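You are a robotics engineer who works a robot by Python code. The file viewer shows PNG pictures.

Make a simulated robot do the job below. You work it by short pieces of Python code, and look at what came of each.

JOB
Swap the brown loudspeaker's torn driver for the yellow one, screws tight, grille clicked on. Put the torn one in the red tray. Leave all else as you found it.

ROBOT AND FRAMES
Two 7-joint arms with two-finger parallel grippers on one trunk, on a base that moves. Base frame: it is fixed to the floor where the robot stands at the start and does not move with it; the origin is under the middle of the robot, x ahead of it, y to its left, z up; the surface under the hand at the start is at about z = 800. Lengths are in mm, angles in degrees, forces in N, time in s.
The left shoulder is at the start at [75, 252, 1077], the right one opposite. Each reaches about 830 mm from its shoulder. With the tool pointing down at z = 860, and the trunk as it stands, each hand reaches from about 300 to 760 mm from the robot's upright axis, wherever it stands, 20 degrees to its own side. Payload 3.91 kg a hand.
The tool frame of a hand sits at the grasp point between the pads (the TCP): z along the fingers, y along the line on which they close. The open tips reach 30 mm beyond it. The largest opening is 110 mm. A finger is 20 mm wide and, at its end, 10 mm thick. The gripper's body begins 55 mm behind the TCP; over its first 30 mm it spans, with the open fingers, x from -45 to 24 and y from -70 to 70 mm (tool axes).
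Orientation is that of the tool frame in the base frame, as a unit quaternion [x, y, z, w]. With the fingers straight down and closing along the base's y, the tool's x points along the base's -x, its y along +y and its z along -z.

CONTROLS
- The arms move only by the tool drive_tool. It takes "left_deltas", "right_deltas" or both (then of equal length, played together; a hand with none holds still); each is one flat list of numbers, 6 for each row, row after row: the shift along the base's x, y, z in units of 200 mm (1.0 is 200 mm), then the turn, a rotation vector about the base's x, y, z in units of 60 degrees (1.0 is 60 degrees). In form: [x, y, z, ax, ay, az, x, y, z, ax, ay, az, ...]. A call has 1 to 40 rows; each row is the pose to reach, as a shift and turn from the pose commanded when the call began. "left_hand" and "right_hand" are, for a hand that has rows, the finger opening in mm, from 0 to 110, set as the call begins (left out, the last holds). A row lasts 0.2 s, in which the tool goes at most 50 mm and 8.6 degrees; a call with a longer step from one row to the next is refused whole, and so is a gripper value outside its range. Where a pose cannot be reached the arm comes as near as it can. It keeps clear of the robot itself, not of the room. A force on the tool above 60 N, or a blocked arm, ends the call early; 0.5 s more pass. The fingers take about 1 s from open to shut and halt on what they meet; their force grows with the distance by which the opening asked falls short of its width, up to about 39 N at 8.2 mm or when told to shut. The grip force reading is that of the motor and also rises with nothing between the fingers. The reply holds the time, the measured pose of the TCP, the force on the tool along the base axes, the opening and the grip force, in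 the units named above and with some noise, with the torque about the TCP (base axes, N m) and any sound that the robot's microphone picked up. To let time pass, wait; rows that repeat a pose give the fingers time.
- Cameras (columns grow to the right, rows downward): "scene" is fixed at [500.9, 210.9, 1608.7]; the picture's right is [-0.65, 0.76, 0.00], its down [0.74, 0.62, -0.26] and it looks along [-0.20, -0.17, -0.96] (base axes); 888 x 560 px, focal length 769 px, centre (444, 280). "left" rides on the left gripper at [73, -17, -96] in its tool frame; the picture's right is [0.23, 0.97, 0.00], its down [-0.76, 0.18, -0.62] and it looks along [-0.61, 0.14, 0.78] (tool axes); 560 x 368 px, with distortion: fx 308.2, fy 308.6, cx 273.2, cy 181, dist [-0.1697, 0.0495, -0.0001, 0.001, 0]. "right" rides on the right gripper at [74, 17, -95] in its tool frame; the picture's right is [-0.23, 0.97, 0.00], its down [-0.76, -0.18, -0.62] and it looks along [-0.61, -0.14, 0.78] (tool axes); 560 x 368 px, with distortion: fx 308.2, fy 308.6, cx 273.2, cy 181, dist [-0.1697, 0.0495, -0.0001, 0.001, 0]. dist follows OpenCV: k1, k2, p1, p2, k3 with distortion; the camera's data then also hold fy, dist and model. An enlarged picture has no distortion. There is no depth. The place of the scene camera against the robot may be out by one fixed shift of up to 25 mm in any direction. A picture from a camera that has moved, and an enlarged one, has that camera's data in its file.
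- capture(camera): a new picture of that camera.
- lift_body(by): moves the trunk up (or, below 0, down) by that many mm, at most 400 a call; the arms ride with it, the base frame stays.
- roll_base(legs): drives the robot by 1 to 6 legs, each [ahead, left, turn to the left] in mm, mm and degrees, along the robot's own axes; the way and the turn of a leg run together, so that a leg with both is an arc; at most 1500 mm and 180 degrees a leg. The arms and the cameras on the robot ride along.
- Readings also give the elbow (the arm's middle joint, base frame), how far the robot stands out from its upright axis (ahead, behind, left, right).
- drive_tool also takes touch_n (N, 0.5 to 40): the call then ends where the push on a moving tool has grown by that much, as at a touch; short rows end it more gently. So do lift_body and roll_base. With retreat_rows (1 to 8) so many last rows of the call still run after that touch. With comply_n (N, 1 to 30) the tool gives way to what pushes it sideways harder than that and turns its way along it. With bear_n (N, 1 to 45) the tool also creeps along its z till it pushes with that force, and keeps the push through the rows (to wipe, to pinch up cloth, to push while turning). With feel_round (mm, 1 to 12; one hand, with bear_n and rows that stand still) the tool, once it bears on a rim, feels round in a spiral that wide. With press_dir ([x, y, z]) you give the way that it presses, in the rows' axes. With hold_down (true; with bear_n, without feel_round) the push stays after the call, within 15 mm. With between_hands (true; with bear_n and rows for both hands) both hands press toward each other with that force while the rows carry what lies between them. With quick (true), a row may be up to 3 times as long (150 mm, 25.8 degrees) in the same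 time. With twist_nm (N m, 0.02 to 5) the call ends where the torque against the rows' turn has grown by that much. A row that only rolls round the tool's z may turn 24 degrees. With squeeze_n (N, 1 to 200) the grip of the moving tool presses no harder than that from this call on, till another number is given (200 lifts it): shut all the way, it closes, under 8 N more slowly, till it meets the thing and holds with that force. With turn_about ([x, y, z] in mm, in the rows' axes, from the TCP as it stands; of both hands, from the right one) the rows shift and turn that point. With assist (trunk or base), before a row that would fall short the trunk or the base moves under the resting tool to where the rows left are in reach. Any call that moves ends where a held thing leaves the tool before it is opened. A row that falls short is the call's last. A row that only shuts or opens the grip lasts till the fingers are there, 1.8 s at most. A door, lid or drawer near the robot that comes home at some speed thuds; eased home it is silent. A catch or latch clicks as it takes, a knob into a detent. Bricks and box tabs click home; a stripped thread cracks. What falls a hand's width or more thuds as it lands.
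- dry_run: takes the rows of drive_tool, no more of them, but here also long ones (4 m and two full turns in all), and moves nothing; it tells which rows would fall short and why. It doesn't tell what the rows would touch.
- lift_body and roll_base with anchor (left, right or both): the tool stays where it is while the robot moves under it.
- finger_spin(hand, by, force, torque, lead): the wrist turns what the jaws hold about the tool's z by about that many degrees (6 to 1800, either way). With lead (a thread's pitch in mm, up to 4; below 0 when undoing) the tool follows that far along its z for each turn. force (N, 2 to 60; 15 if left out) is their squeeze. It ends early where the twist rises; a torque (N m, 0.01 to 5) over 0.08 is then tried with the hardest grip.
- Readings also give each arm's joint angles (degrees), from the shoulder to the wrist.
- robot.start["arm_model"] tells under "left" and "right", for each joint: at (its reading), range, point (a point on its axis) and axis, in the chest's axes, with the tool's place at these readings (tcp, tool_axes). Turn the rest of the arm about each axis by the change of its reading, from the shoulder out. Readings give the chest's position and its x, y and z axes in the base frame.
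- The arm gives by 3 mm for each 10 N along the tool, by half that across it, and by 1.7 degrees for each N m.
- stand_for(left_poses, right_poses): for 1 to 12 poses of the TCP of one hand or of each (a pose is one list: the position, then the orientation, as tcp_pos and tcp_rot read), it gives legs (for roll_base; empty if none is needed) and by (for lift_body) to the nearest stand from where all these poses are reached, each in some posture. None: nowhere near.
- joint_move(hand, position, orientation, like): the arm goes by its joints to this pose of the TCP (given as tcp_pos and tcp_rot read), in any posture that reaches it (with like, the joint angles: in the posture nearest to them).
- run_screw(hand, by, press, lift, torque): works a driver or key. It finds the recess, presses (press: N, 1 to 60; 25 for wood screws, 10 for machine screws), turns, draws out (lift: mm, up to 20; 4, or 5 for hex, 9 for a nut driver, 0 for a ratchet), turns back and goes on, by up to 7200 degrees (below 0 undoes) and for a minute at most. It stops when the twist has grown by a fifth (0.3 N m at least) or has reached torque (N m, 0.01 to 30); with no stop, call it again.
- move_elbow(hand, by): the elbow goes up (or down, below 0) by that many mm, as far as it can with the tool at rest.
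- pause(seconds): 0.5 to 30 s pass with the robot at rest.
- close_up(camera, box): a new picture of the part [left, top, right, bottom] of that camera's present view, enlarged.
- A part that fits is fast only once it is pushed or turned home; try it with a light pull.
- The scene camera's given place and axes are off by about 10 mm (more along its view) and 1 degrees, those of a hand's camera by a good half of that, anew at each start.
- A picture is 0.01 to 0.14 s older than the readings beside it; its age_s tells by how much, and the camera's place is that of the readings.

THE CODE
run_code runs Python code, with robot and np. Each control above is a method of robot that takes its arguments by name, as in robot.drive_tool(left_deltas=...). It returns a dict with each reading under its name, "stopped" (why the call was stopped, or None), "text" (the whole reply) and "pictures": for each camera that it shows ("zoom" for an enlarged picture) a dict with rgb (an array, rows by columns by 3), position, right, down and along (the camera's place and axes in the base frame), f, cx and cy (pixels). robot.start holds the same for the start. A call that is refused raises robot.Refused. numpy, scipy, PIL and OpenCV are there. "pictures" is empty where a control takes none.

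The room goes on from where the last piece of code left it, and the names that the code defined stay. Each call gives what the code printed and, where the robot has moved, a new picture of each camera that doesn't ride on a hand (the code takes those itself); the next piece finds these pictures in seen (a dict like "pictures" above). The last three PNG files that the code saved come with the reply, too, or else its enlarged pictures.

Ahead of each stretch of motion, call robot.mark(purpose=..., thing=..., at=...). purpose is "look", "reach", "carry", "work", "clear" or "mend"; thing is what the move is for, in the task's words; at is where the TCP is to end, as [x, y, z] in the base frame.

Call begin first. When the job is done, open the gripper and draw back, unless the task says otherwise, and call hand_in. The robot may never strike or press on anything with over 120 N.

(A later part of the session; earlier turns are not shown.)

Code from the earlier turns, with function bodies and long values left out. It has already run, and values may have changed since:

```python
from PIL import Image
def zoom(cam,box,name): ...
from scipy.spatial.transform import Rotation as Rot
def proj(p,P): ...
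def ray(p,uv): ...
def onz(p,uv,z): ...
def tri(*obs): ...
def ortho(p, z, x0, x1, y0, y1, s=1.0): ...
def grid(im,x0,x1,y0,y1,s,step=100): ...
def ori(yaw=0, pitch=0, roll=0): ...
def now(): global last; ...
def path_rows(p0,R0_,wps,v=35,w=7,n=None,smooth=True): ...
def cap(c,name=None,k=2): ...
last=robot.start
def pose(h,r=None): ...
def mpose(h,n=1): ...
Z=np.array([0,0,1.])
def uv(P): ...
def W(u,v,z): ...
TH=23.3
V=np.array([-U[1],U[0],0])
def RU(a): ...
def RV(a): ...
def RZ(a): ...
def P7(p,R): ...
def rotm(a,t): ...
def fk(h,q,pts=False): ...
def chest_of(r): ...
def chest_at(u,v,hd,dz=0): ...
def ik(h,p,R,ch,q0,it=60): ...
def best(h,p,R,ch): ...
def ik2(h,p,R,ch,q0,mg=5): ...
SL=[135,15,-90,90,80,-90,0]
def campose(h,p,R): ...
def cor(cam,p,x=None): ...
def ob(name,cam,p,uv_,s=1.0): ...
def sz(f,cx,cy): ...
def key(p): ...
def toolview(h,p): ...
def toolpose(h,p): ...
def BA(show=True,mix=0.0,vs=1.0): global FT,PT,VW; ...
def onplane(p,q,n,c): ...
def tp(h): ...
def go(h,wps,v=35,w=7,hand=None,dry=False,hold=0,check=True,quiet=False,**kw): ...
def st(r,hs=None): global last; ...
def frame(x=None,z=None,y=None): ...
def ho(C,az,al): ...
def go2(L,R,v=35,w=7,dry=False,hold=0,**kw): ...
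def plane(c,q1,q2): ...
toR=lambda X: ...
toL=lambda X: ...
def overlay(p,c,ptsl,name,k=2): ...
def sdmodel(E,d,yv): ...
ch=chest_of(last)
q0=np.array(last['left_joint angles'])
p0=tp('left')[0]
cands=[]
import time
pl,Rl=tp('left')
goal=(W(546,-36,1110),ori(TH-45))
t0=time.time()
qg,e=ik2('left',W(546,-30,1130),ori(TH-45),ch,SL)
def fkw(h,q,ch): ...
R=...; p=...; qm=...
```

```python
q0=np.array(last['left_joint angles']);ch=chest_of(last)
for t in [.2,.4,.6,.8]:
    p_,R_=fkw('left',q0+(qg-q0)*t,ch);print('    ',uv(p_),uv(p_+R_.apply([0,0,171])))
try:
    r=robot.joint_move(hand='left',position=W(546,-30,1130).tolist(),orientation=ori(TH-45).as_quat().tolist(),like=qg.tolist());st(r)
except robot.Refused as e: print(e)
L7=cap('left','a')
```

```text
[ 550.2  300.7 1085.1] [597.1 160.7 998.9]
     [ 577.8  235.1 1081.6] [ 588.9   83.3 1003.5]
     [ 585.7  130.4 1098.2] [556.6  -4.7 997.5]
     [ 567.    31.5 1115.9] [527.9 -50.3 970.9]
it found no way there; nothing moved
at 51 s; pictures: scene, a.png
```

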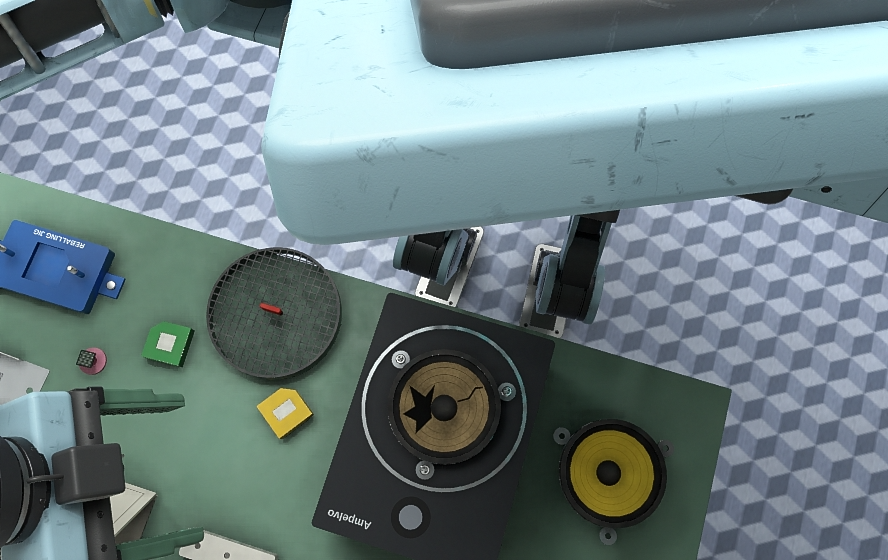

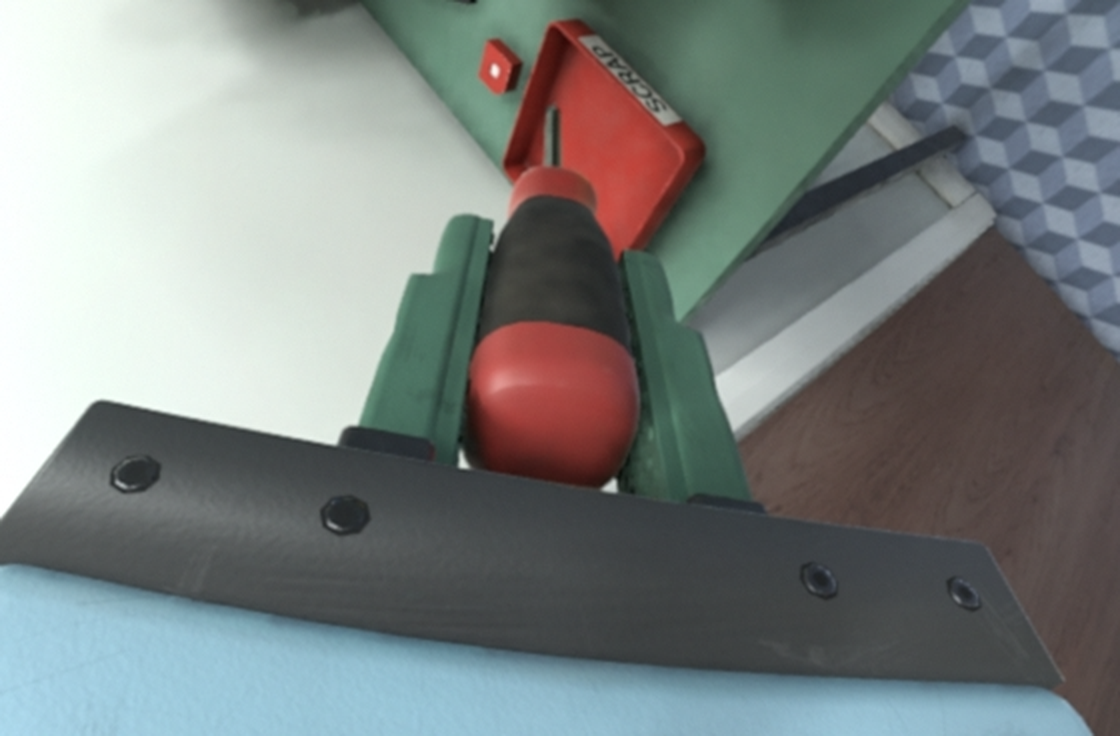

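```python
ok=False
for t in [.7,.6,.5]:
    qm=q0+(qg-q0)*t;p_,R_=fkw('left',qm,ch)
    try:
        r=robot.joint_move(hand='left',position=p_.tolist(),orientation=R_.as_quat().tolist(),like=qm.tolist());st(r,'left');ok=True;break
    except robot.Refused as e: print(t,e)
for n in ['sC','sB','sA']:
    go('left',[(PT[n]+[0,0,205],ori(TH-45)),(PT[n]+[0,0,170],None)],dry=True)
```

```text
0.7 it found no way there; nothing moved
0.6 it found no way there; nothing moved
t=54.9 stopped=None
left: cam-uv [ 585.4  185.2 1088.1] z [ -5.5 -86.7 -49.6] read [464.2, 402.0, 1089.0] F [0.3, 0.4, -1.5] T [0.06, 0.01, -0.01] open 29.1 grip 39.0 J [123.2, 65.1, -73.6, 103.7, 143.5, -70.3, 25.0]
every row is in reach
every row is in reach
left hand would fall short: row 10, 11 (row 10: the arm would meet the robot's body; short by 16.0 mm and 4.0 degrees; another posture of the arm reaches the last pose; with assist the robot looks for a place from which the rows are in reach)
at 55 s; pictures: scene
```

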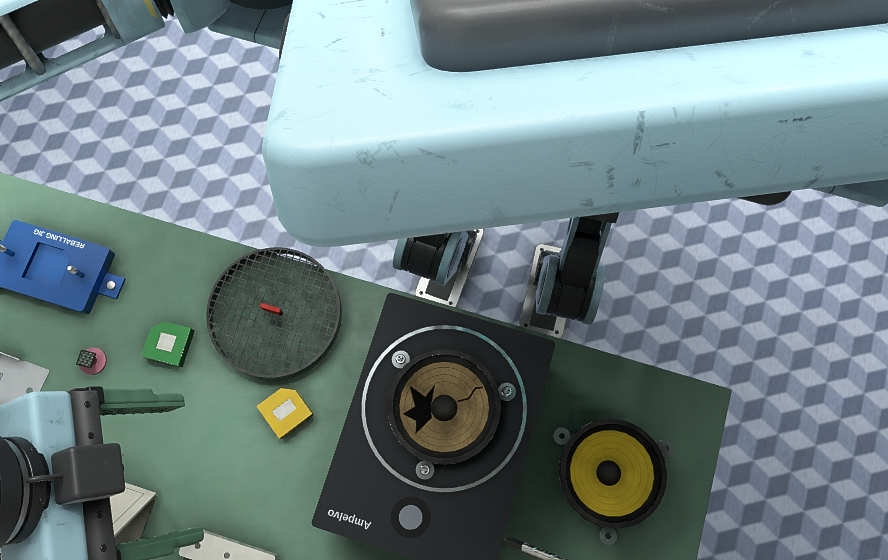

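```python
R20a=zoom('right',[195,100,375,185],'z1')
TIP=np.array([0.3,1.4,172.0])
RL=ori(TH-45)
tgt=PT['sC']+[0,0,20]-RL.apply(TIP)
robot.mark(purpose='carry',thing='screwdriver',at=tgt.tolist())
r=robot.roll_base(legs=[[-45,0,0]]);st(r)
r=go('left',[(tgt+[0,0,14]+12*V,RL),(tgt,RL)])
L8=cap('left');L8a=zoom('left',[245,20,310,80],'z2');R21=cap('right','r1')
```

```text
z1 (369, 560, 3) {'position': array([ 722.6,  -46. , 1060.6]), 'right': array([-0.7419, -0.6613,  0.1111]), 'down': array([-0.1732,  0.349 ,  0.9209]), 'along': array([-0.6478,  0.664 , -0.3734]), 'f': 933.0, 'cx': 242.5, 'cy': 304.5, 'age_s': 0.091}
t=56.3 stopped=None
left: cam-uv [ 540.   185.5 1086.8] z [ -5.6 -86.5 -49.8] read [423.3, 383.9, 1088.4] F [0.2, 0.9, -1.2] T [0.05, 0.03, -0.01] open 29.1 grip 38.7 J [123.1, 65.1, -73.6, 103.8, 143.4, -70.4, 25.1]
right: cam-uv [ 559.3 -222.1 1015.4] z [-25.   43.5 -86.5] read [601.2, 18.5, 1015.8] F [1.1, 0.0, 0.4] T [-0.01, -0.01, -0.01] open 89.3 grip 0.1 J [127.6, 47.4, -81.0, 94.5, -56.1, 92.5, 112.1]
t=59.2 stopped=None
left: cam-uv [ 545.8  -37.  1105.1] z [  -0.1   -0.3 -100. ] read [515.1, 180.6, 1106.1] F [-0.9, -0.5, -0.9] T [0.0, 0.01, 0.02] open 29.1 grip 39.0 J [148.1, 8.6, -87.7, 80.0, 115.4, -100.4, 29.3]
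  > left joints allow a turn about the tool's z of: [200.0, -150.0]
z2 (369, 560, 3) {'position': array([ 441.7,  193.6, 1200.8]), 'right': array([ 0.1478,  0.989 , -0.0023]), 'down': array([ 0.774 , -0.1143,  0.6228]), 'along': array([ 0.6157, -0.0938, -0.7824]), 'f': 1717.5, 'cx': 255.2, 'cy': 941.5, 'age_s': 0.098}
at 59 s; pictures: scene, z1.png, z2.png, r1.png
```

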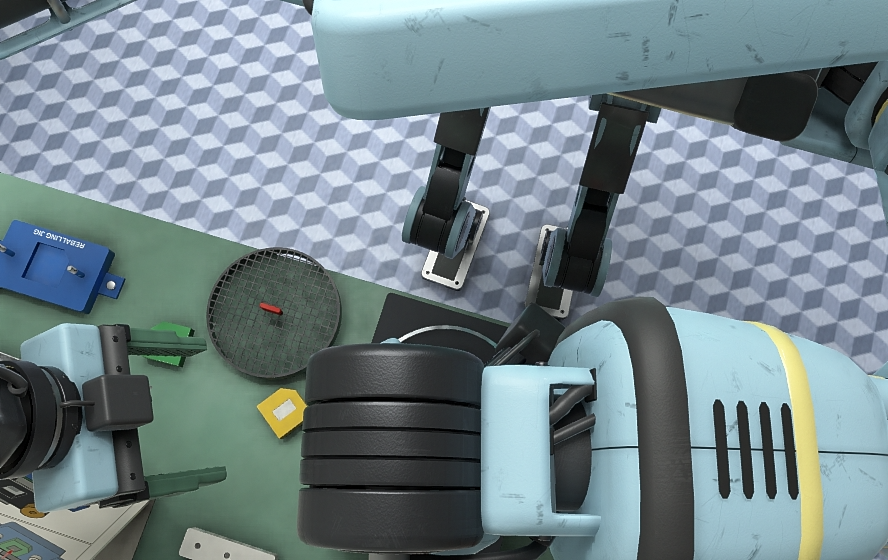

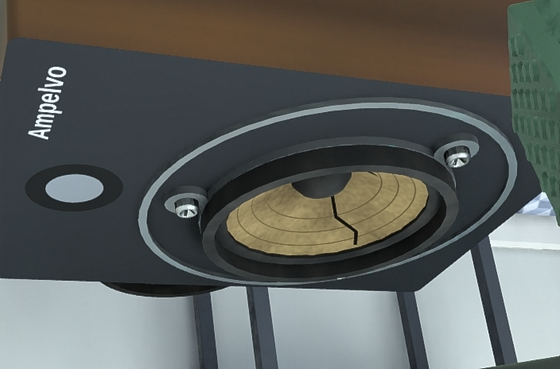

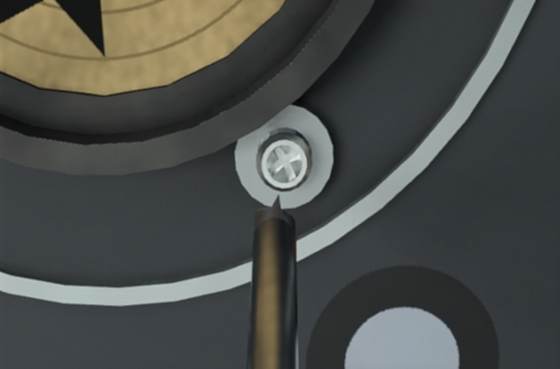

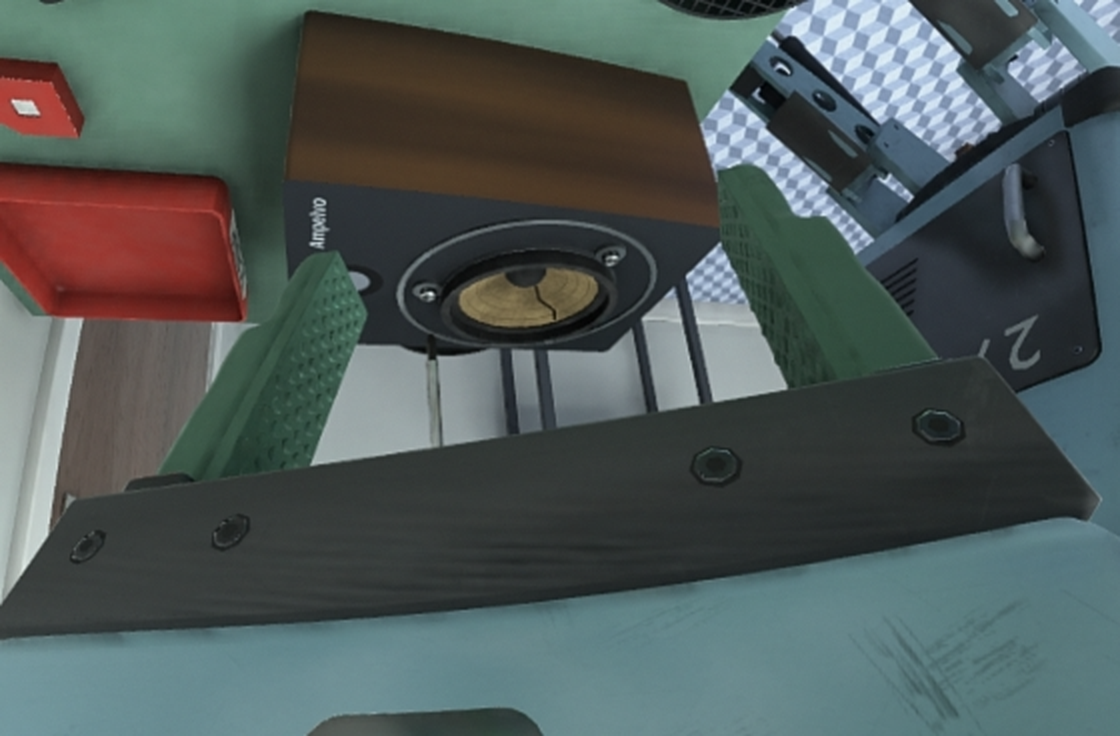

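```python
R21a=zoom('right',[185,130,245,190],'z1')
R21b=zoom('right',[275,105,335,165],'z2')
```

```text
z1 (369, 560, 3) {'position': array([ 679.6,  -64.4, 1061.3]), 'right': array([-0.7402, -0.6629,  0.1124]), 'down': array([-0.1708,  0.3471,  0.9222]), 'along': array([-0.6504,  0.6634, -0.3701]), 'f': 1862.1, 'cx': 636.9, 'cy': 313.7, 'age_s': 0.079}
z2 (369, 560, 3) {'position': array([ 679.6,  -64.4, 1061.3]), 'right': array([-0.7402, -0.6629,  0.1124]), 'down': array([-0.1708,  0.3471,  0.9222]), 'along': array([-0.6504,  0.6634, -0.3701]), 'f': 1859.2, 'cx': 85.0, 'cy': 465.6, 'age_s': 0.079}
at 59 s; pictures: z1.png, z2.png
```

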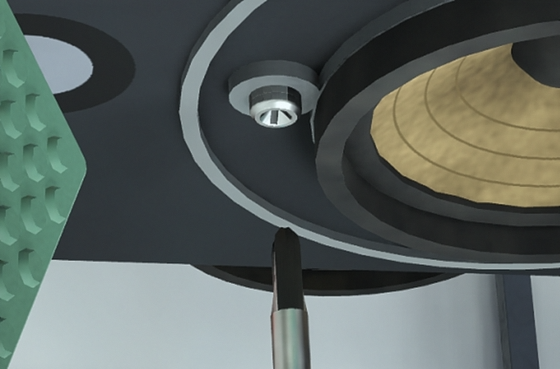

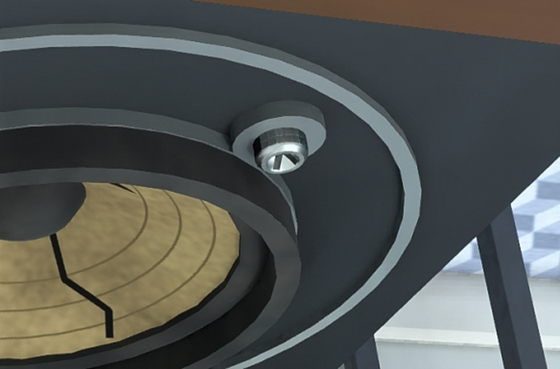

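```python
cL=cor('left',L8a);cR=cor('right',R21a)
H,e=tri((cL,(282,164)),(cR,(275.5,117)));T,e2=tri((cL,(276.5,205)),(cR,(285,228)))
pl,Rl=tp('left')
print(uv(H),e,uv(T),e2,uv(T-H),toL(T))
ob('sC','left',L8a,(282,164),1.5);ob('sC','right',R21a,(275.5,117),1.5);ob('sA','right',R21b,(281.5,161),1.5)
ob('sC','right',R20a,(187.5,212.5),1);ob('sA','right',R20a,(457.5,161),1);ob('tweeter','right',R20a,(74,188),1)
BA(False,0,0.8)
for n in ['sA','sB','sC','tweeter','e1','e2','e3']: print(n,uv(PT[n]))
SCEN=(PT['sA']+PT['sB']+PT['sC'])/3;print(uv(SCEN),[np.linalg.norm((PT[n]-SCEN)[:2]) for n in ['sA','sB','sC']])
def circ(c,r,z,n=120):
    t=np.linspace(0,2*np.pi,n);return np.stack([c[0]+r*np.cos(t),c[1]+r*np.sin(t),np.full(n,z)],1)
def cv(cam,p):
    c=cor(cam,p);c['position']=c['position']+VW.get(key(p),0);return c
overlay(R20a,cv('right',R20a),[circ(SCEN,49.5,920),circ(SCEN,49.5,908),circ(SCEN,73.5,907)],'a')
overlay(R21a,cv('right',R21a),[circ(SCEN,49.5,920),circ(PT['sC'],8,908,30),circ(PT['sC'],8,905,30),circ(PT['sC'],3.6,PT['sC'][2],20)],'b')
```

```text
[545.3 -35.9 911. ] [1.37, 1.37] [544.8 -36.8 932.9] [1.53, 1.53] [-0.5 -0.9 22. ] [  1.1  -0.  172.2]
cost 36.7 finger [ 0.14  9.37 29.87  0.73]
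scene [-12.64   8.77  14.73  -0.49  -0.1    0.28] [2.48 2.77 1.94 0.24 0.2  0.13]
left [-0.73  2.57 -2.45 -0.09 -0.17 -0.53] [0.51 0.89 1.   0.14 0.13 0.14]
right [ 3.76  7.97 -1.14 -0.24  0.39 -0.3 ] [0.38 0.74 0.84 0.14 0.11 0.09]
sA [460.1 -85.3 910.8]
sB [460.9  13.4 913.8]
sC [546.  -36.2 910.9]
tweeter [587.  -36.5 903.9]
e1 [477.7  78.1 842.9]
e2 [460.2 175.6 843. ]
e3 [553.4 141.8 842.6]
[489.  -36.  911.8] [np.float64(57.129131950691665), np.float64(56.87957107757836), np.float64(56.94902687420321)]
at 59 s; pictures: a.png, b.png
```

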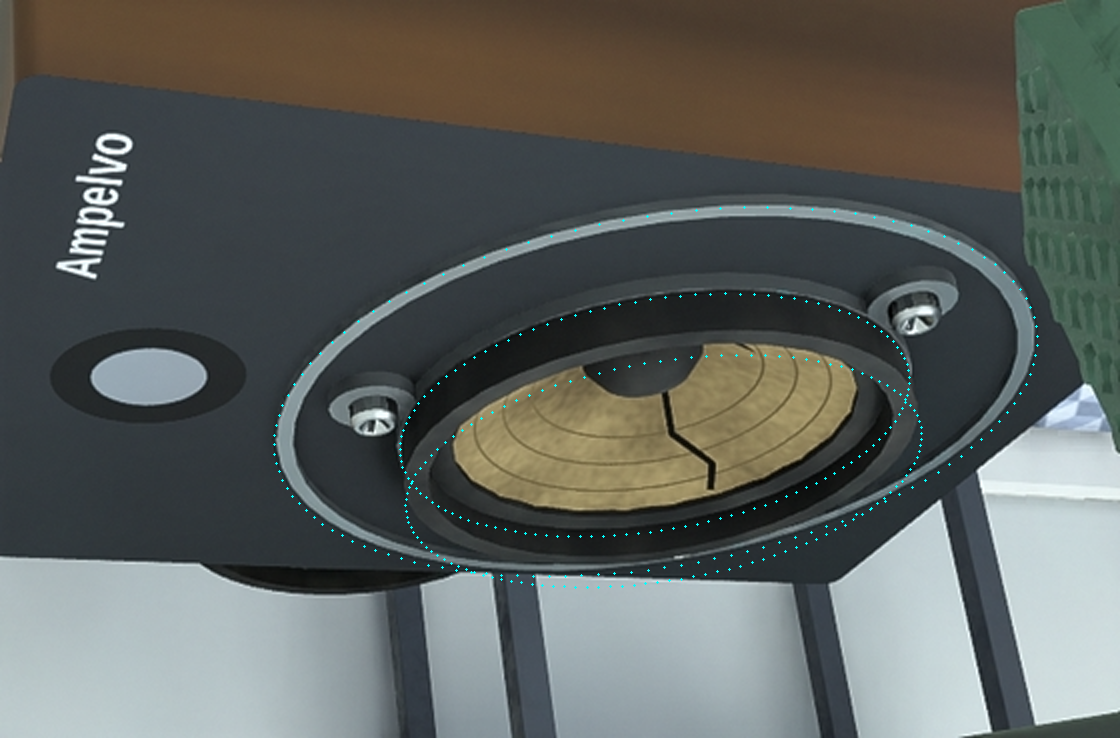

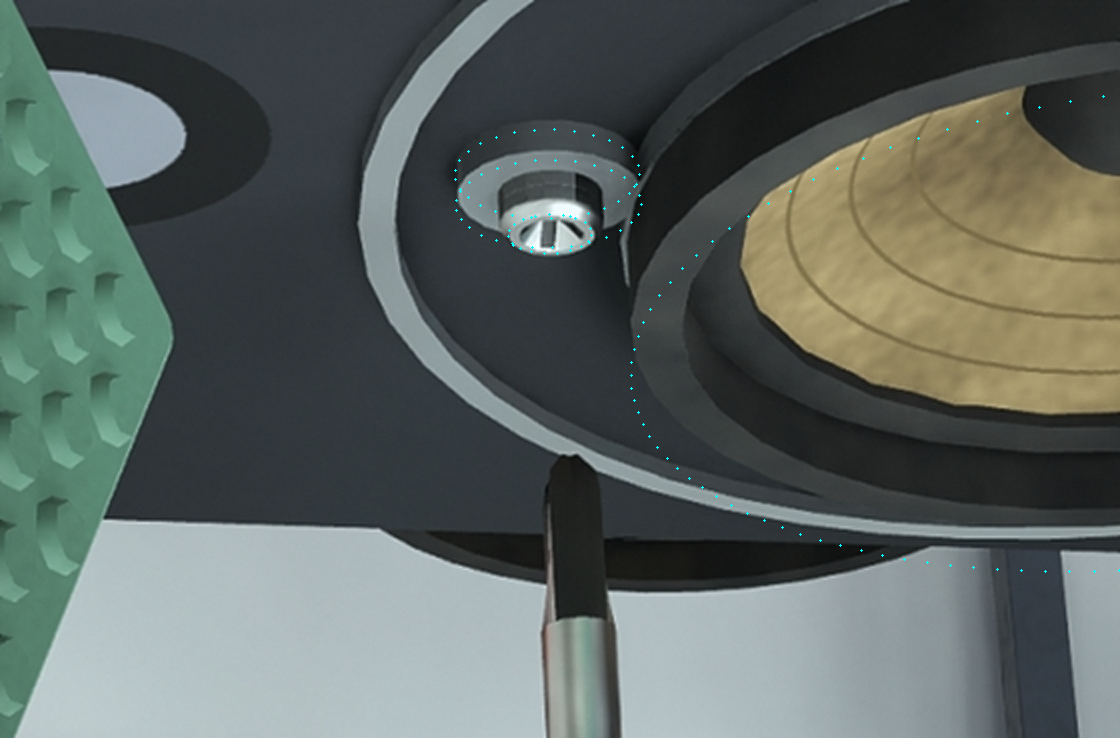

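```python
TIP=np.array([0.8,0.7,172.2])
tgt=pl+(H-T)+[0,0,6]
robot.mark(purpose='work',thing='far screw of the torn driver',at=tgt.tolist())
r=go('left',[(tgt,RL)],v=10)
r=robot.run_screw(hand='left',by=-720,press=10,lift=4);st(r,'left')
R22a=zoom('right',[185,130,245,190],'z1');L9a=zoom('left',[245,20,310,80],'z2')
```

```text
t=59.9 stopped=None
left: cam-uv [ 545.3  -36.  1089.5] z [  -0.1   -0.1 -100. ] read [515.0, 182.0, 1089.6] F [0.2, -0.5, -1.0] T [0.03, 0.01, -0.01] open 29.1 grip 38.3 J [146.6, 9.3, -88.2, 81.9, 114.2, -99.0, 30.0]
  > left joints allow a turn about the tool's z of: [200.0, -150.0]
t=118.1 stopped=None
left: cam-uv [ 545.6  -34.8 1085.3] z [   0.5    0.3 -100. ] read [516.5, 181.9, 1087.6] F [-0.4, 0.5, -1.5] T [-0.02, 0.01, 0.0] open 29.1 grip 39.2 J [156.7, 8.4, -102.5, 82.2, 125.2, -89.1, 143.3]
  > turned: -493.0
z1 (369, 560, 3) {'position': array([ 679.6,  -64.6, 1061.6]), 'right': array([-0.7404, -0.6628,  0.112 ]), 'down': array([-0.171 ,  0.3468,  0.9223]), 'along': array([-0.6501,  0.6637, -0.37  ]), 'f': 1862.1, 'cx': 636.9, 'cy': 313.7, 'age_s': 0.077}
z2 (369, 560, 3) {'position': array([ 540.1,  112.7, 1180.7]), 'right': array([-0.9391, -0.3437, -0.004 ]), 'down': array([-0.2706,  0.7321,  0.6251]), 'along': array([-0.2119,  0.5881, -0.7805]), 'f': 1717.5, 'cx': 255.2, 'cy': 941.5, 'age_s': 0.097}
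at 118 s; pictures: scene, z1.png, z2.png
```

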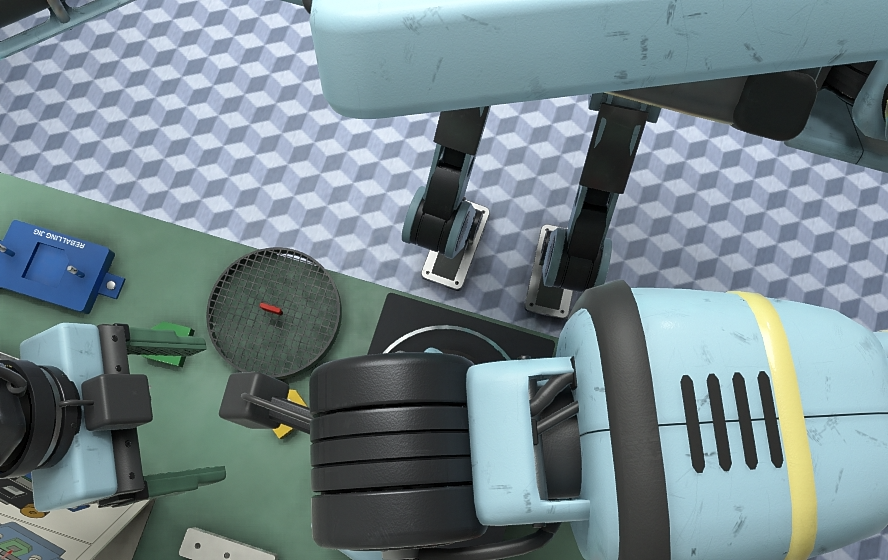

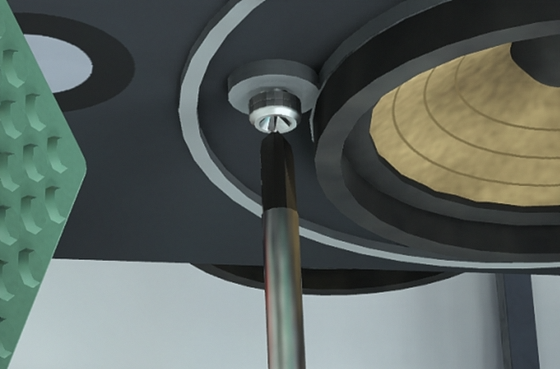

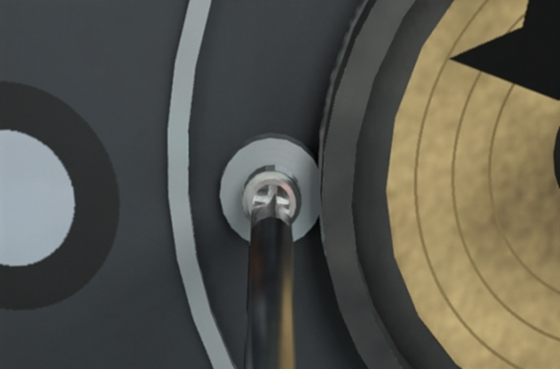

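```python
def tipw(): p,R=tp('left');return p+R.apply(TIP),p,R
def yawof(R): x=R.apply([-1,0,0]);return np.degrees(np.arctan2(x[1],x[0]))
def brief(r,h='left'):
    global last;last=r
    ex=[l for l in r['text'].split('\n') if not l.startswith(('left','right_','chest','stands','trunk','time_s','robot x','right joints')) or 'reach' in l]
    T,p,R=tipw()
    print(f"t={r['time_s']} tip {uv(T)} lean {uv(R.apply([0,0,57.3]))[:2]} q7 {r['left_joint angles'][6]} F {r['left_ft_force']} T {r['left_ft_torque']} op {r['left_opening']}",ex)
def rollrows(ang,pre=0,post=0,step=23):
    n=int(np.ceil(abs(ang)/step));ax=-Rot.from_quat(last['left_tcp_rot']).apply([0,0,1])
    rows=[0.]*6*pre
    for i in range(1,n+1): rows+=[0,0,0]+list(ax*ang*i/n/60)
    return [float(x) for x in rows+rows[-6:]*post]
def settip(X,yaw=None,**kw):
    T,p,R=tipw();Rn=ori(yawof(R) if yaw is None else yaw)
    r=robot.drive_tool(left_deltas=path_rows(p,R,[(np.array(X)-Rn.apply(TIP),Rn)],v=25),**kw);brief(r);return r
HC_=W(545.3,-35.9,912.2)
r=settip(HC_+[0,0,3])
r=robot.drive_tool(left_deltas=rollrows(-270));brief(r)
R22a=zoom('right',[185,130,245,190],'z1');L9a=zoom('left',[245,20,310,80],'z2')
```

```text
t=118.8 tip [545.4 -37.7 916.8] lean [-0.1 -0.4] q7 143.0 F [-0.2, 1.0, -0.7] T [-0.05, 0.03, 0.0] op 29.1 []
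t=121.8 tip [543.6 -36.3 916.7] lean [-0.5 -0.1] q7 -119.7 F [-0.4, 0.7, -0.3] T [-0.01, 0.0, -0.04] op 29.1 []
z1 (369, 560, 3) {'position': array([ 679.5,  -64.6, 1061.3]), 'right': array([-0.7403, -0.6628,  0.1123]), 'down': array([-0.1707,  0.3469,  0.9223]), 'along': array([-0.6503,  0.6636, -0.37  ]), 'f': 1862.1, 'cx': 636.9, 'cy': 313.7, 'age_s': 0.076}
z2 (369, 560, 3) {'position': array([ 585.3,  209.2, 1184. ]), 'right': array([ 0.3457, -0.9384,  0.0025]), 'down': array([-0.73  , -0.2673,  0.629 ]), 'along': array([-0.5895, -0.2192, -0.7775]), 'f': 1717.5, 'cx': 255.2, 'cy': 941.5, 'age_s': 0.096}
at 122 s; pictures: scene, z1.png, z2.png
```

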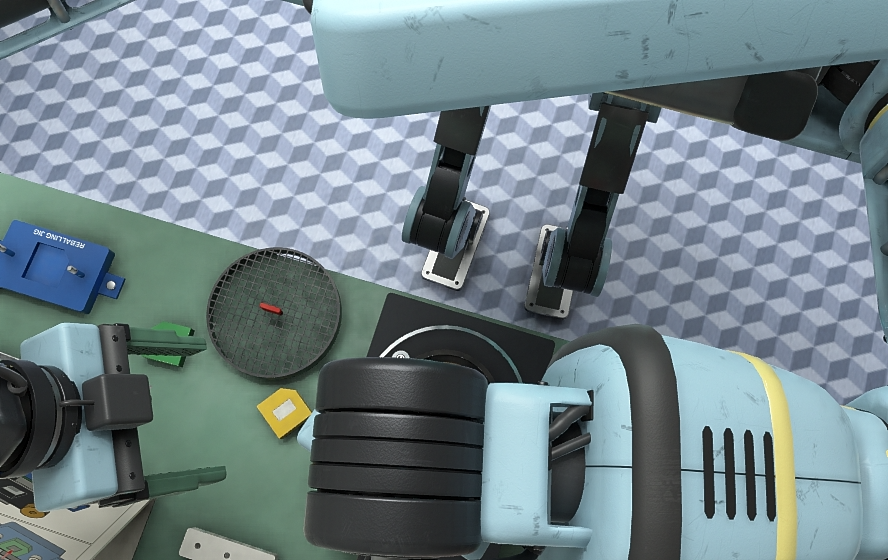

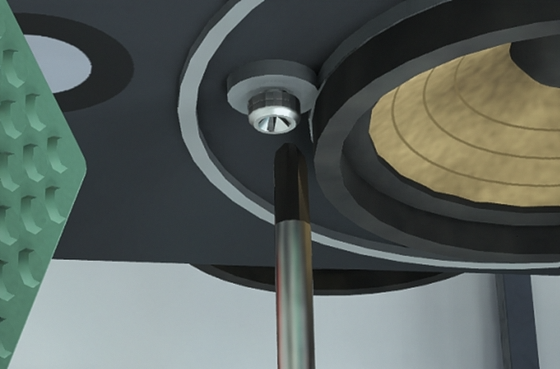

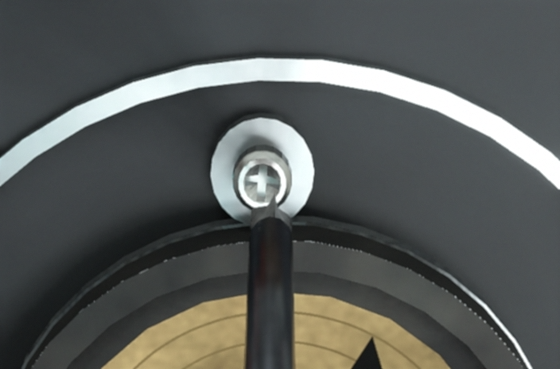

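```python
from scipy.ndimage import map_coordinates,gaussian_filter
def fitcirc(p,c,X0,r,z,rng=5,sign=1,dr=0.3,n=72):
    g=gaussian_filter(np.sqrt(p['rgb'].astype(float).mean(2)),0.8)
    def score(cs):
        out=[]
        t=np.linspace(0,2*np.pi,n,endpoint=False);e=np.stack([np.cos(t),np.sin(t),0*t],1)
        C=np.c_[cs,np.full(len(cs),z)][:,None,:]
        vals=[]
        for rr in (r-dr,r+dr):
            q=proj(c,C+rr*e[None])[0];vals.append(map_coordinates(g,[q[...,1],q[...,0]],order=1,mode='nearest'))
        d=sign*(vals[0]-vals[1]);return np.clip(d,-1,4).mean(1)
    b=np.array(X0[:2],float)
    for R_,s in [(rng,0.25),(0.3,0.04)]:
        a=np.arange(-R_,R_+1e-6,s);cs=b+np.stack(np.meshgrid(a,a),-1).reshape(-1,2);sc=score(cs);b=cs[sc.argmax()]
    return np.r_[b,z],sc.max()
def zq(cam,box): return robot.close_up(camera=cam,box=box)['pictures']['zoom']
def findear(X0,name=None):
    p=zq('left',[245,20,310,80]);c=cor('left',p)
    X,s=fitcirc(p,c,X0,7.95,907.0)
    if name: overlay(p,c,[circ(X,7.95,907,40),np.array([tipw()[0]])],name)
    return X,s
TIP=onplane(cor('left',toolview('left',L9a)),(272,204),Z,172.2);print(TIP)
X,s=findear(PT['sC'],'a');print(uv(X),s,uv(tipw()[0]-X))
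cL=cor('left',L9a);cR=cor('right',R22a)
H,e=tri((cL,(261,183)),(cR,(275,123.5)));T,e2=tri((cL,(272,204)),(cR,(290,143)));print(uv(H),uv(T-H),e,e2)
```

```text
[  0.33227877   0.46677114 172.2       ]
[545.2 -34.3 907. ] 3.4681156135573383 [-2.  -1.6  9.8]
[544.3 -34.3 911. ] [-2.  -1.6  4.5] [0.47, 0.47] [0.64, 0.64]
at 122 s; pictures: a.png
```

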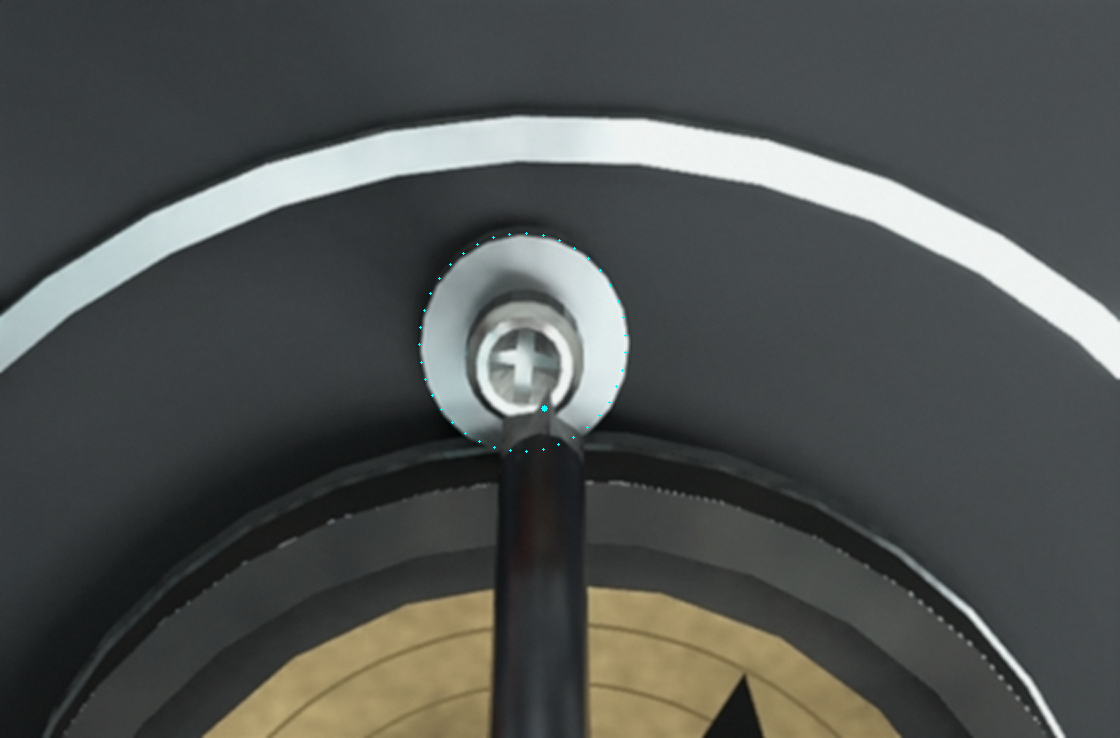

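```python
def shift(h,d,**kw):
    d=np.array(d,float);n=max(1,int(np.ceil(np.linalg.norm(d)/30)))
    rows=[]
    for i in range(1,n+1): rows+=[float(x) for x in d*i/n/200]+[0,0,0]
    return robot.drive_tool(**{h+'_deltas':rows},**kw)
T=tipw()[0]
r=shift('left',np.r_[X[:2],913.0]-T);brief(r)
X,s=findear(PT['sC'],'a');off=tipw()[0]-X;print(uv(off))
if np.linalg.norm(off[:2])<1.6:
    r=robot.drive_tool(left_deltas=rollrows(270,pre=2),bear_n=7);brief(r)
    X,s=findear(PT['sC'],'b');print(uv(tipw()[0]-X))
R22a=zoom('right',[185,130,245,190],'z1')
```

```text
t=122.4 tip [545.7 -36.  912.1] lean [-0.5 -0.1] q7 -120.0 F [-0.5, 0.5, -1.3] T [0.01, -0.01, -0.02] op 29.1 []
[-0.4 -1.   5.1]
t=126.4 tip [547.5 -35.5 910.1] lean [-0.3 -0.2] q7 142.8 F [0.5, 1.1, 8.1] T [0.04, -0.05, 0.01] op 29.1 []
[-0.4 -0.4  3.1]
z1 (369, 560, 3) {'position': array([ 679.2,  -64.9, 1061.6]), 'right': array([-0.7404, -0.6627,  0.1119]), 'down': array([-0.171 ,  0.3467,  0.9223]), 'along': array([-0.6501,  0.6637, -0.37  ]), 'f': 1862.1, 'cx': 636.9, 'cy': 313.7, 'age_s': 0.082}
at 126 s; pictures: scene, a.png, b.png, z1.png
```

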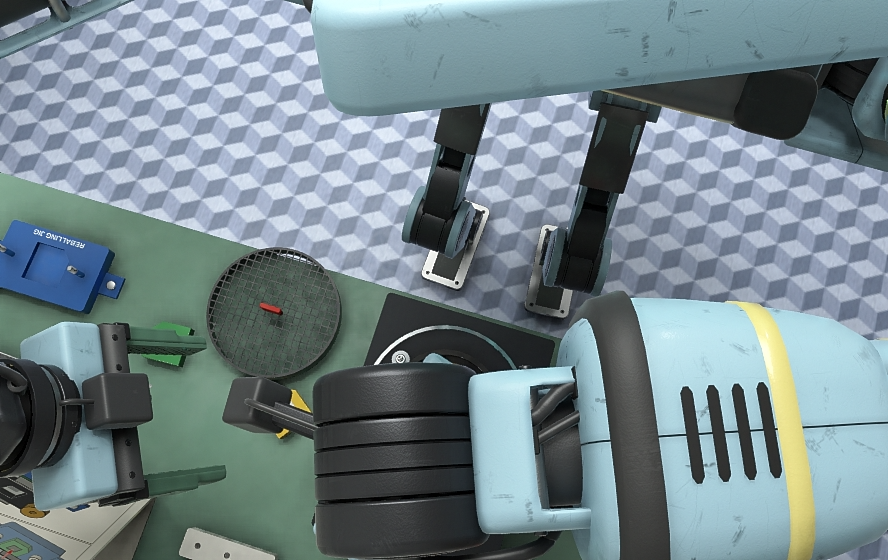

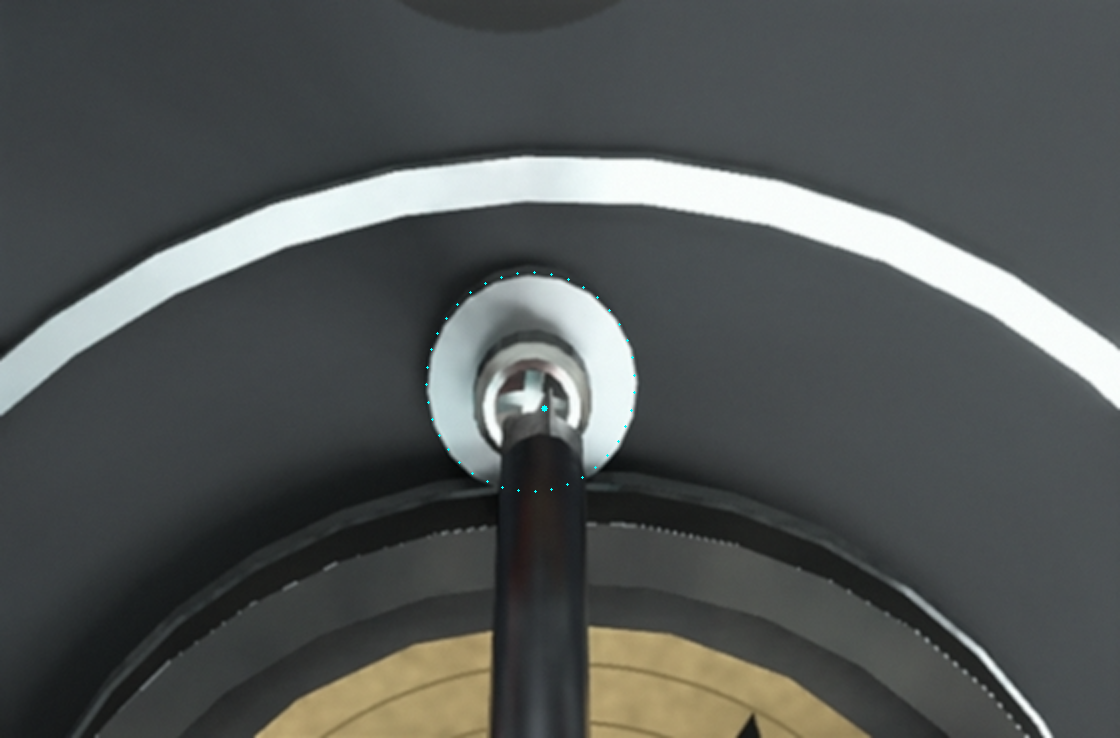

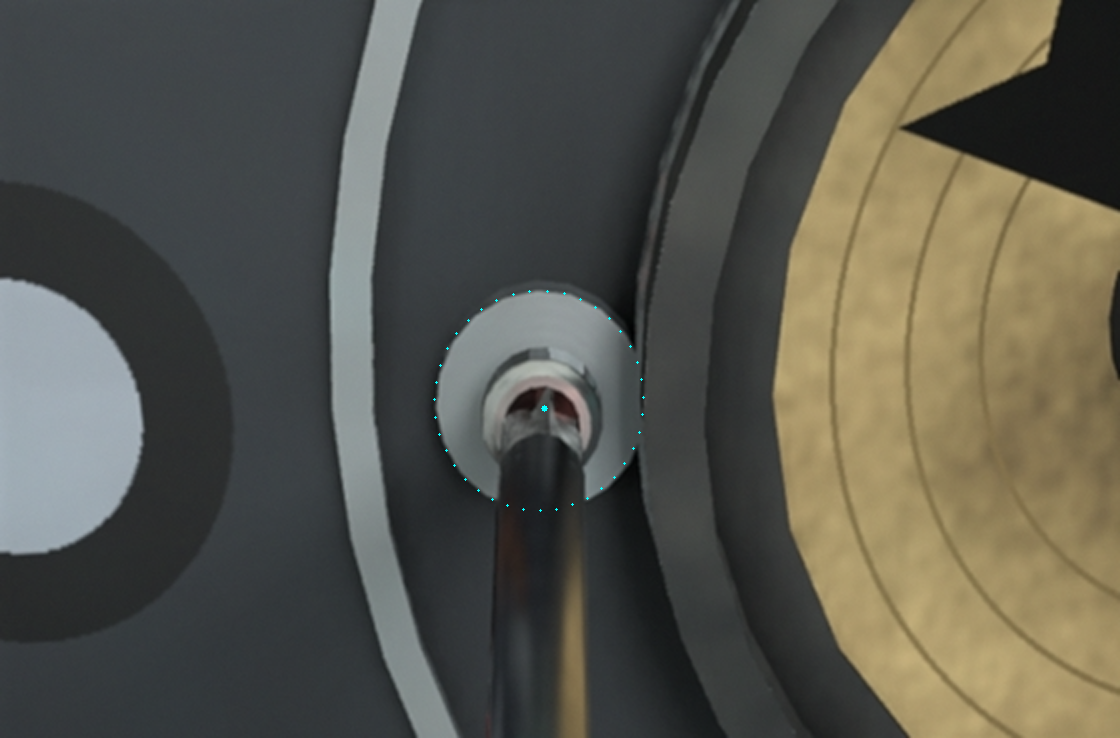

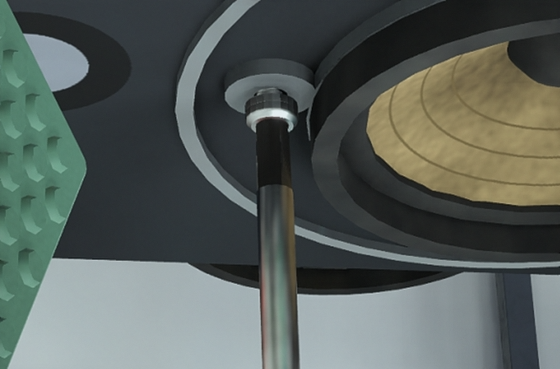

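```python
SIDE={'sC':[185,130,245,190],'sA':[275,105,335,165],'sB':[240,150,300,210]}
frames=[]
def montage(fr,name,crop=(190,30,370,260),cols=6):
    ims=[f[crop[1]:crop[3],crop[0]:crop[2]] for f in fr]
    while len(ims)%cols: ims.append(np.zeros_like(ims[0]))
    Image.fromarray(np.vstack([np.hstack(ims[i:i+cols]) for i in range(0,len(ims),cols)])).save(name+'.png')
def lift_out(n,dz=6.5):
    r=shift('left',[0,0,dz]);global last;last=r
    frames.append(zq('right',SIDE[n])['rgb'])
def aim(n,zt):
    global last
    for k in range(3):
        X,s=findear(PT[n]);T,p,R=tipw();off=T-X
        if s<1.0: raise Exception('ear not found %s'%s)
        if k>0 and np.linalg.norm(off[:2])<1.6: return off
        lean=np.degrees(np.arccos(-R.apply([0,0,1])[2]))
        if lean>1.2 and k==0: settip(np.r_[X[:2],zt])
        else: last=shift('left',np.r_[X[:2],zt]-T)
    X,s=findear(PT[n]);off=tipw()[0]-X
    if np.linalg.norm(off[:2])>2: raise Exception('aim %s'%off)
    return off
def cycle(n,zin,sgn=1,ang=270,press=7,**kw):
    global last
    last=robot.drive_tool(left_deltas=rollrows(-sgn*ang))
    off=aim(n,zin+3.5)
    r=robot.drive_tool(left_deltas=rollrows(sgn*ang,pre=2),bear_n=press,**kw);brief(r)
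    X,s=findear(PT[n]);T=tipw()[0];print('   aim',uv(off),'seat',uv(T-X))
    return T[2],np.linalg.norm((T-X)[:2]),r
zin=910.1;lift_out('sC')
for i in range(3):
    zin,o,r=cycle('sC',zin);lift_out('sC')
    if o>1.5 or r['stopped']: break
montage(frames,'m',cols=4)
```

```text
t=134.3 tip [546.1 -35.1 909.9] lean [-0.2 -0.6] q7 144.2 F [0.8, -2.0, 6.5] T [-0.35, -0.18, 0.04] op 29.1 []
   aim [-0.5  0.7  6.8] seat [-0.5 -0.1  2.9]
t=142.4 tip [546.9 -34.7 911.1] lean [ 0.  -0.4] q7 143.3 F [-0.1, -0.2, 7.5] T [-0.04, -0.09, -0.02] op 29.1 []
   aim [0.1 0.1 6.5] seat [-0.6 -0.2  4.1]
t=150.3 tip [546.5 -34.7 910.7] lean [-0.1 -0.8] q7 143.6 F [-0.5, -1.1, 4.6] T [-0.25, 0.02, 0.0] op 29.1 []
   aim [-0.9  0.2  6.9] seat [-0.7  0.1  3.7]
at 151 s; pictures: scene, m.png
```

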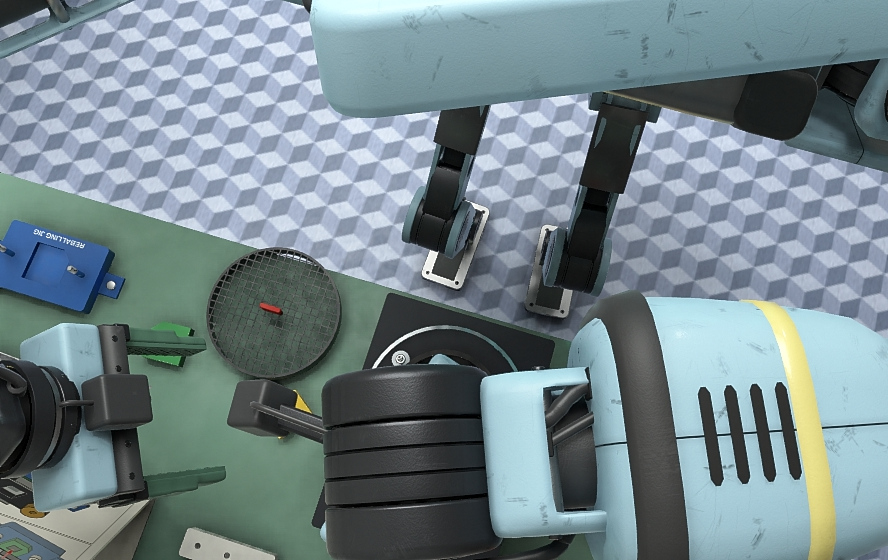

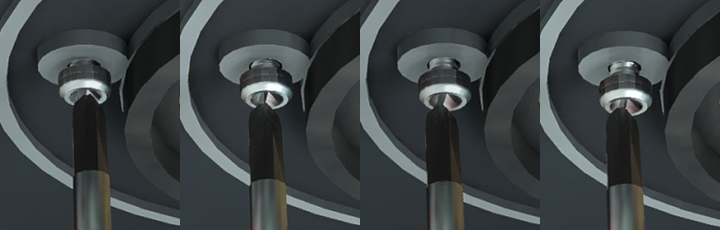

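```python
last=shift('left',[0,0,2])
for i in range(3):
    zin,o,r=cycle('sC',zin);lift_out('sC',8.5)
    if o>1.5 or r['stopped'] or 'heard' in r['text']: break
montage(frames,'m',cols=4)
Image.open('m.png').resize((1440,920),Image.LANCZOS).save('m.png')
```

```text
t=158.7 tip [545.  -34.6 911.3] lean [ 0.  -0.5] q7 143.8 F [1.0, 1.2, 5.9] T [0.08, -0.08, 0.02] op 29.1 []
   aim [-0.5 -0.2  6.7] seat [-0.6 -0.2  4.3]
t=166.7 tip [545.8 -32.9 912.2] lean [-0.2 -0.7] q7 141.8 F [0.5, -0.4, 5.6] T [-0.23, -0.06, 0.01] op 29.1 []
   aim [-0.2 -0.1  6.8] seat [-0.5  0.3  5.2]
t=175.1 tip [547.4 -33.1 909.6] lean [-0.2  0.4] q7 140.8 F [-0.7, 0.2, 4.6] T [-0.02, 0.06, -0.72] op 29.1 []
   aim [0.2 1.1 8.6] seat [-0.2  1.5  2.6]
at 177 s; pictures: scene, m.png
```

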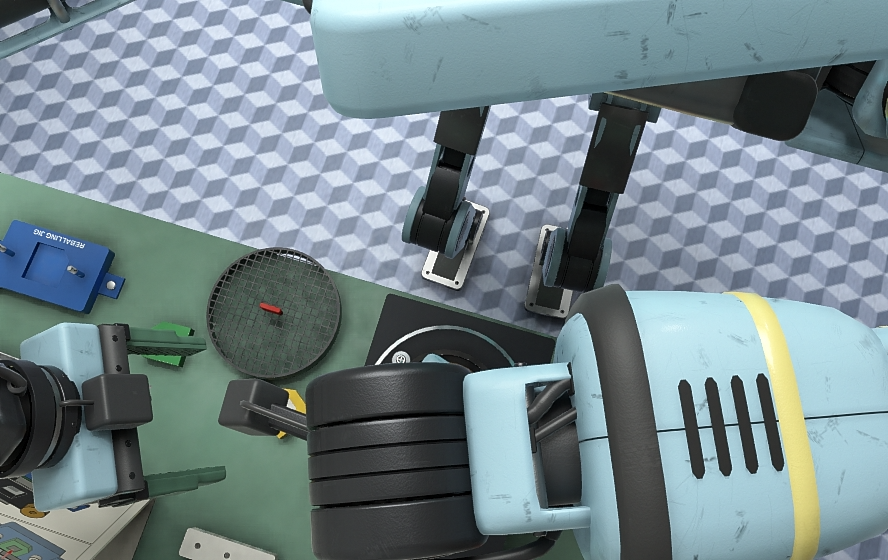

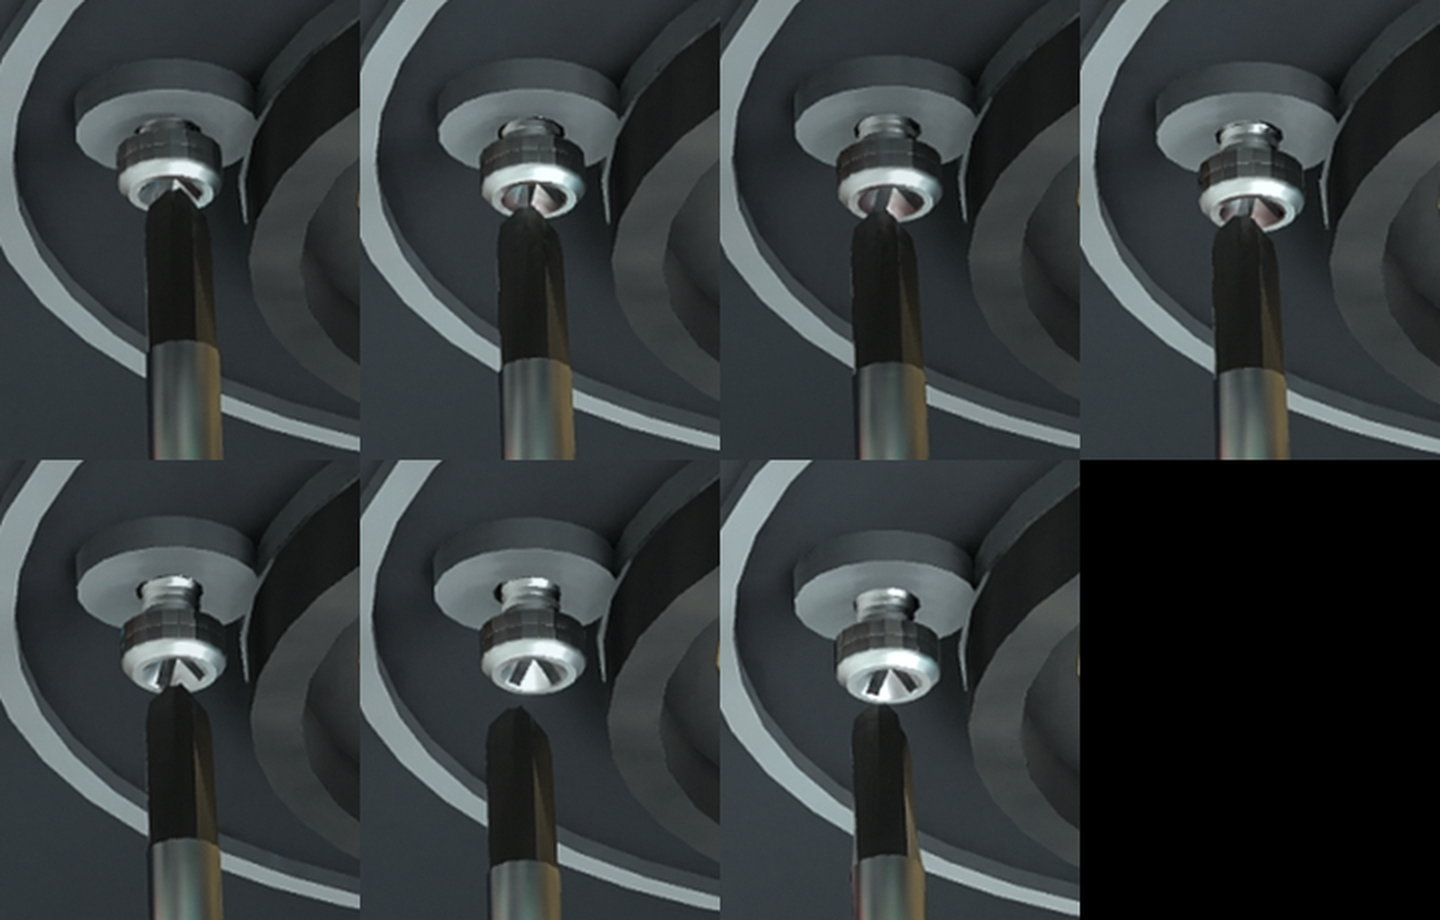

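```python
brief(last)
L10=cap('left','a');L10a=zoom('left',[245,20,310,80],'z2');R23=zoom('right',[195,132,235,165],'z1')
```

```text
t=176.6 tip [548.4 -32.1 914.4] lean [-0.3  0.6] q7 141.6 F [0.1, -0.2, -0.3] T [0.0, 0.01, 0.03] op 29.1 []
z2 (369, 560, 3) {'position': array([ 544.4,  115.3, 1181.6]), 'right': array([-0.9402, -0.3406,  0.0066]), 'down': array([-0.2608,  0.7319,  0.6296]), 'along': array([-0.2192,  0.5903, -0.7769]), 'f': 1717.5, 'cx': 255.2, 'cy': 941.5, 'age_s': 0.08}
z1 (369, 560, 3) {'position': array([ 679.7,  -64.6, 1061.3]), 'right': array([-0.7404, -0.6627,  0.1124]), 'down': array([-0.1706,  0.3469,  0.9223]), 'along': array([-0.6503,  0.6636, -0.3699]), 'f': 3371.8, 'cx': 924.2, 'cy': 544.1, 'age_s': 0.094}
at 177 s; pictures: a.png, z2.png, z1.png
```

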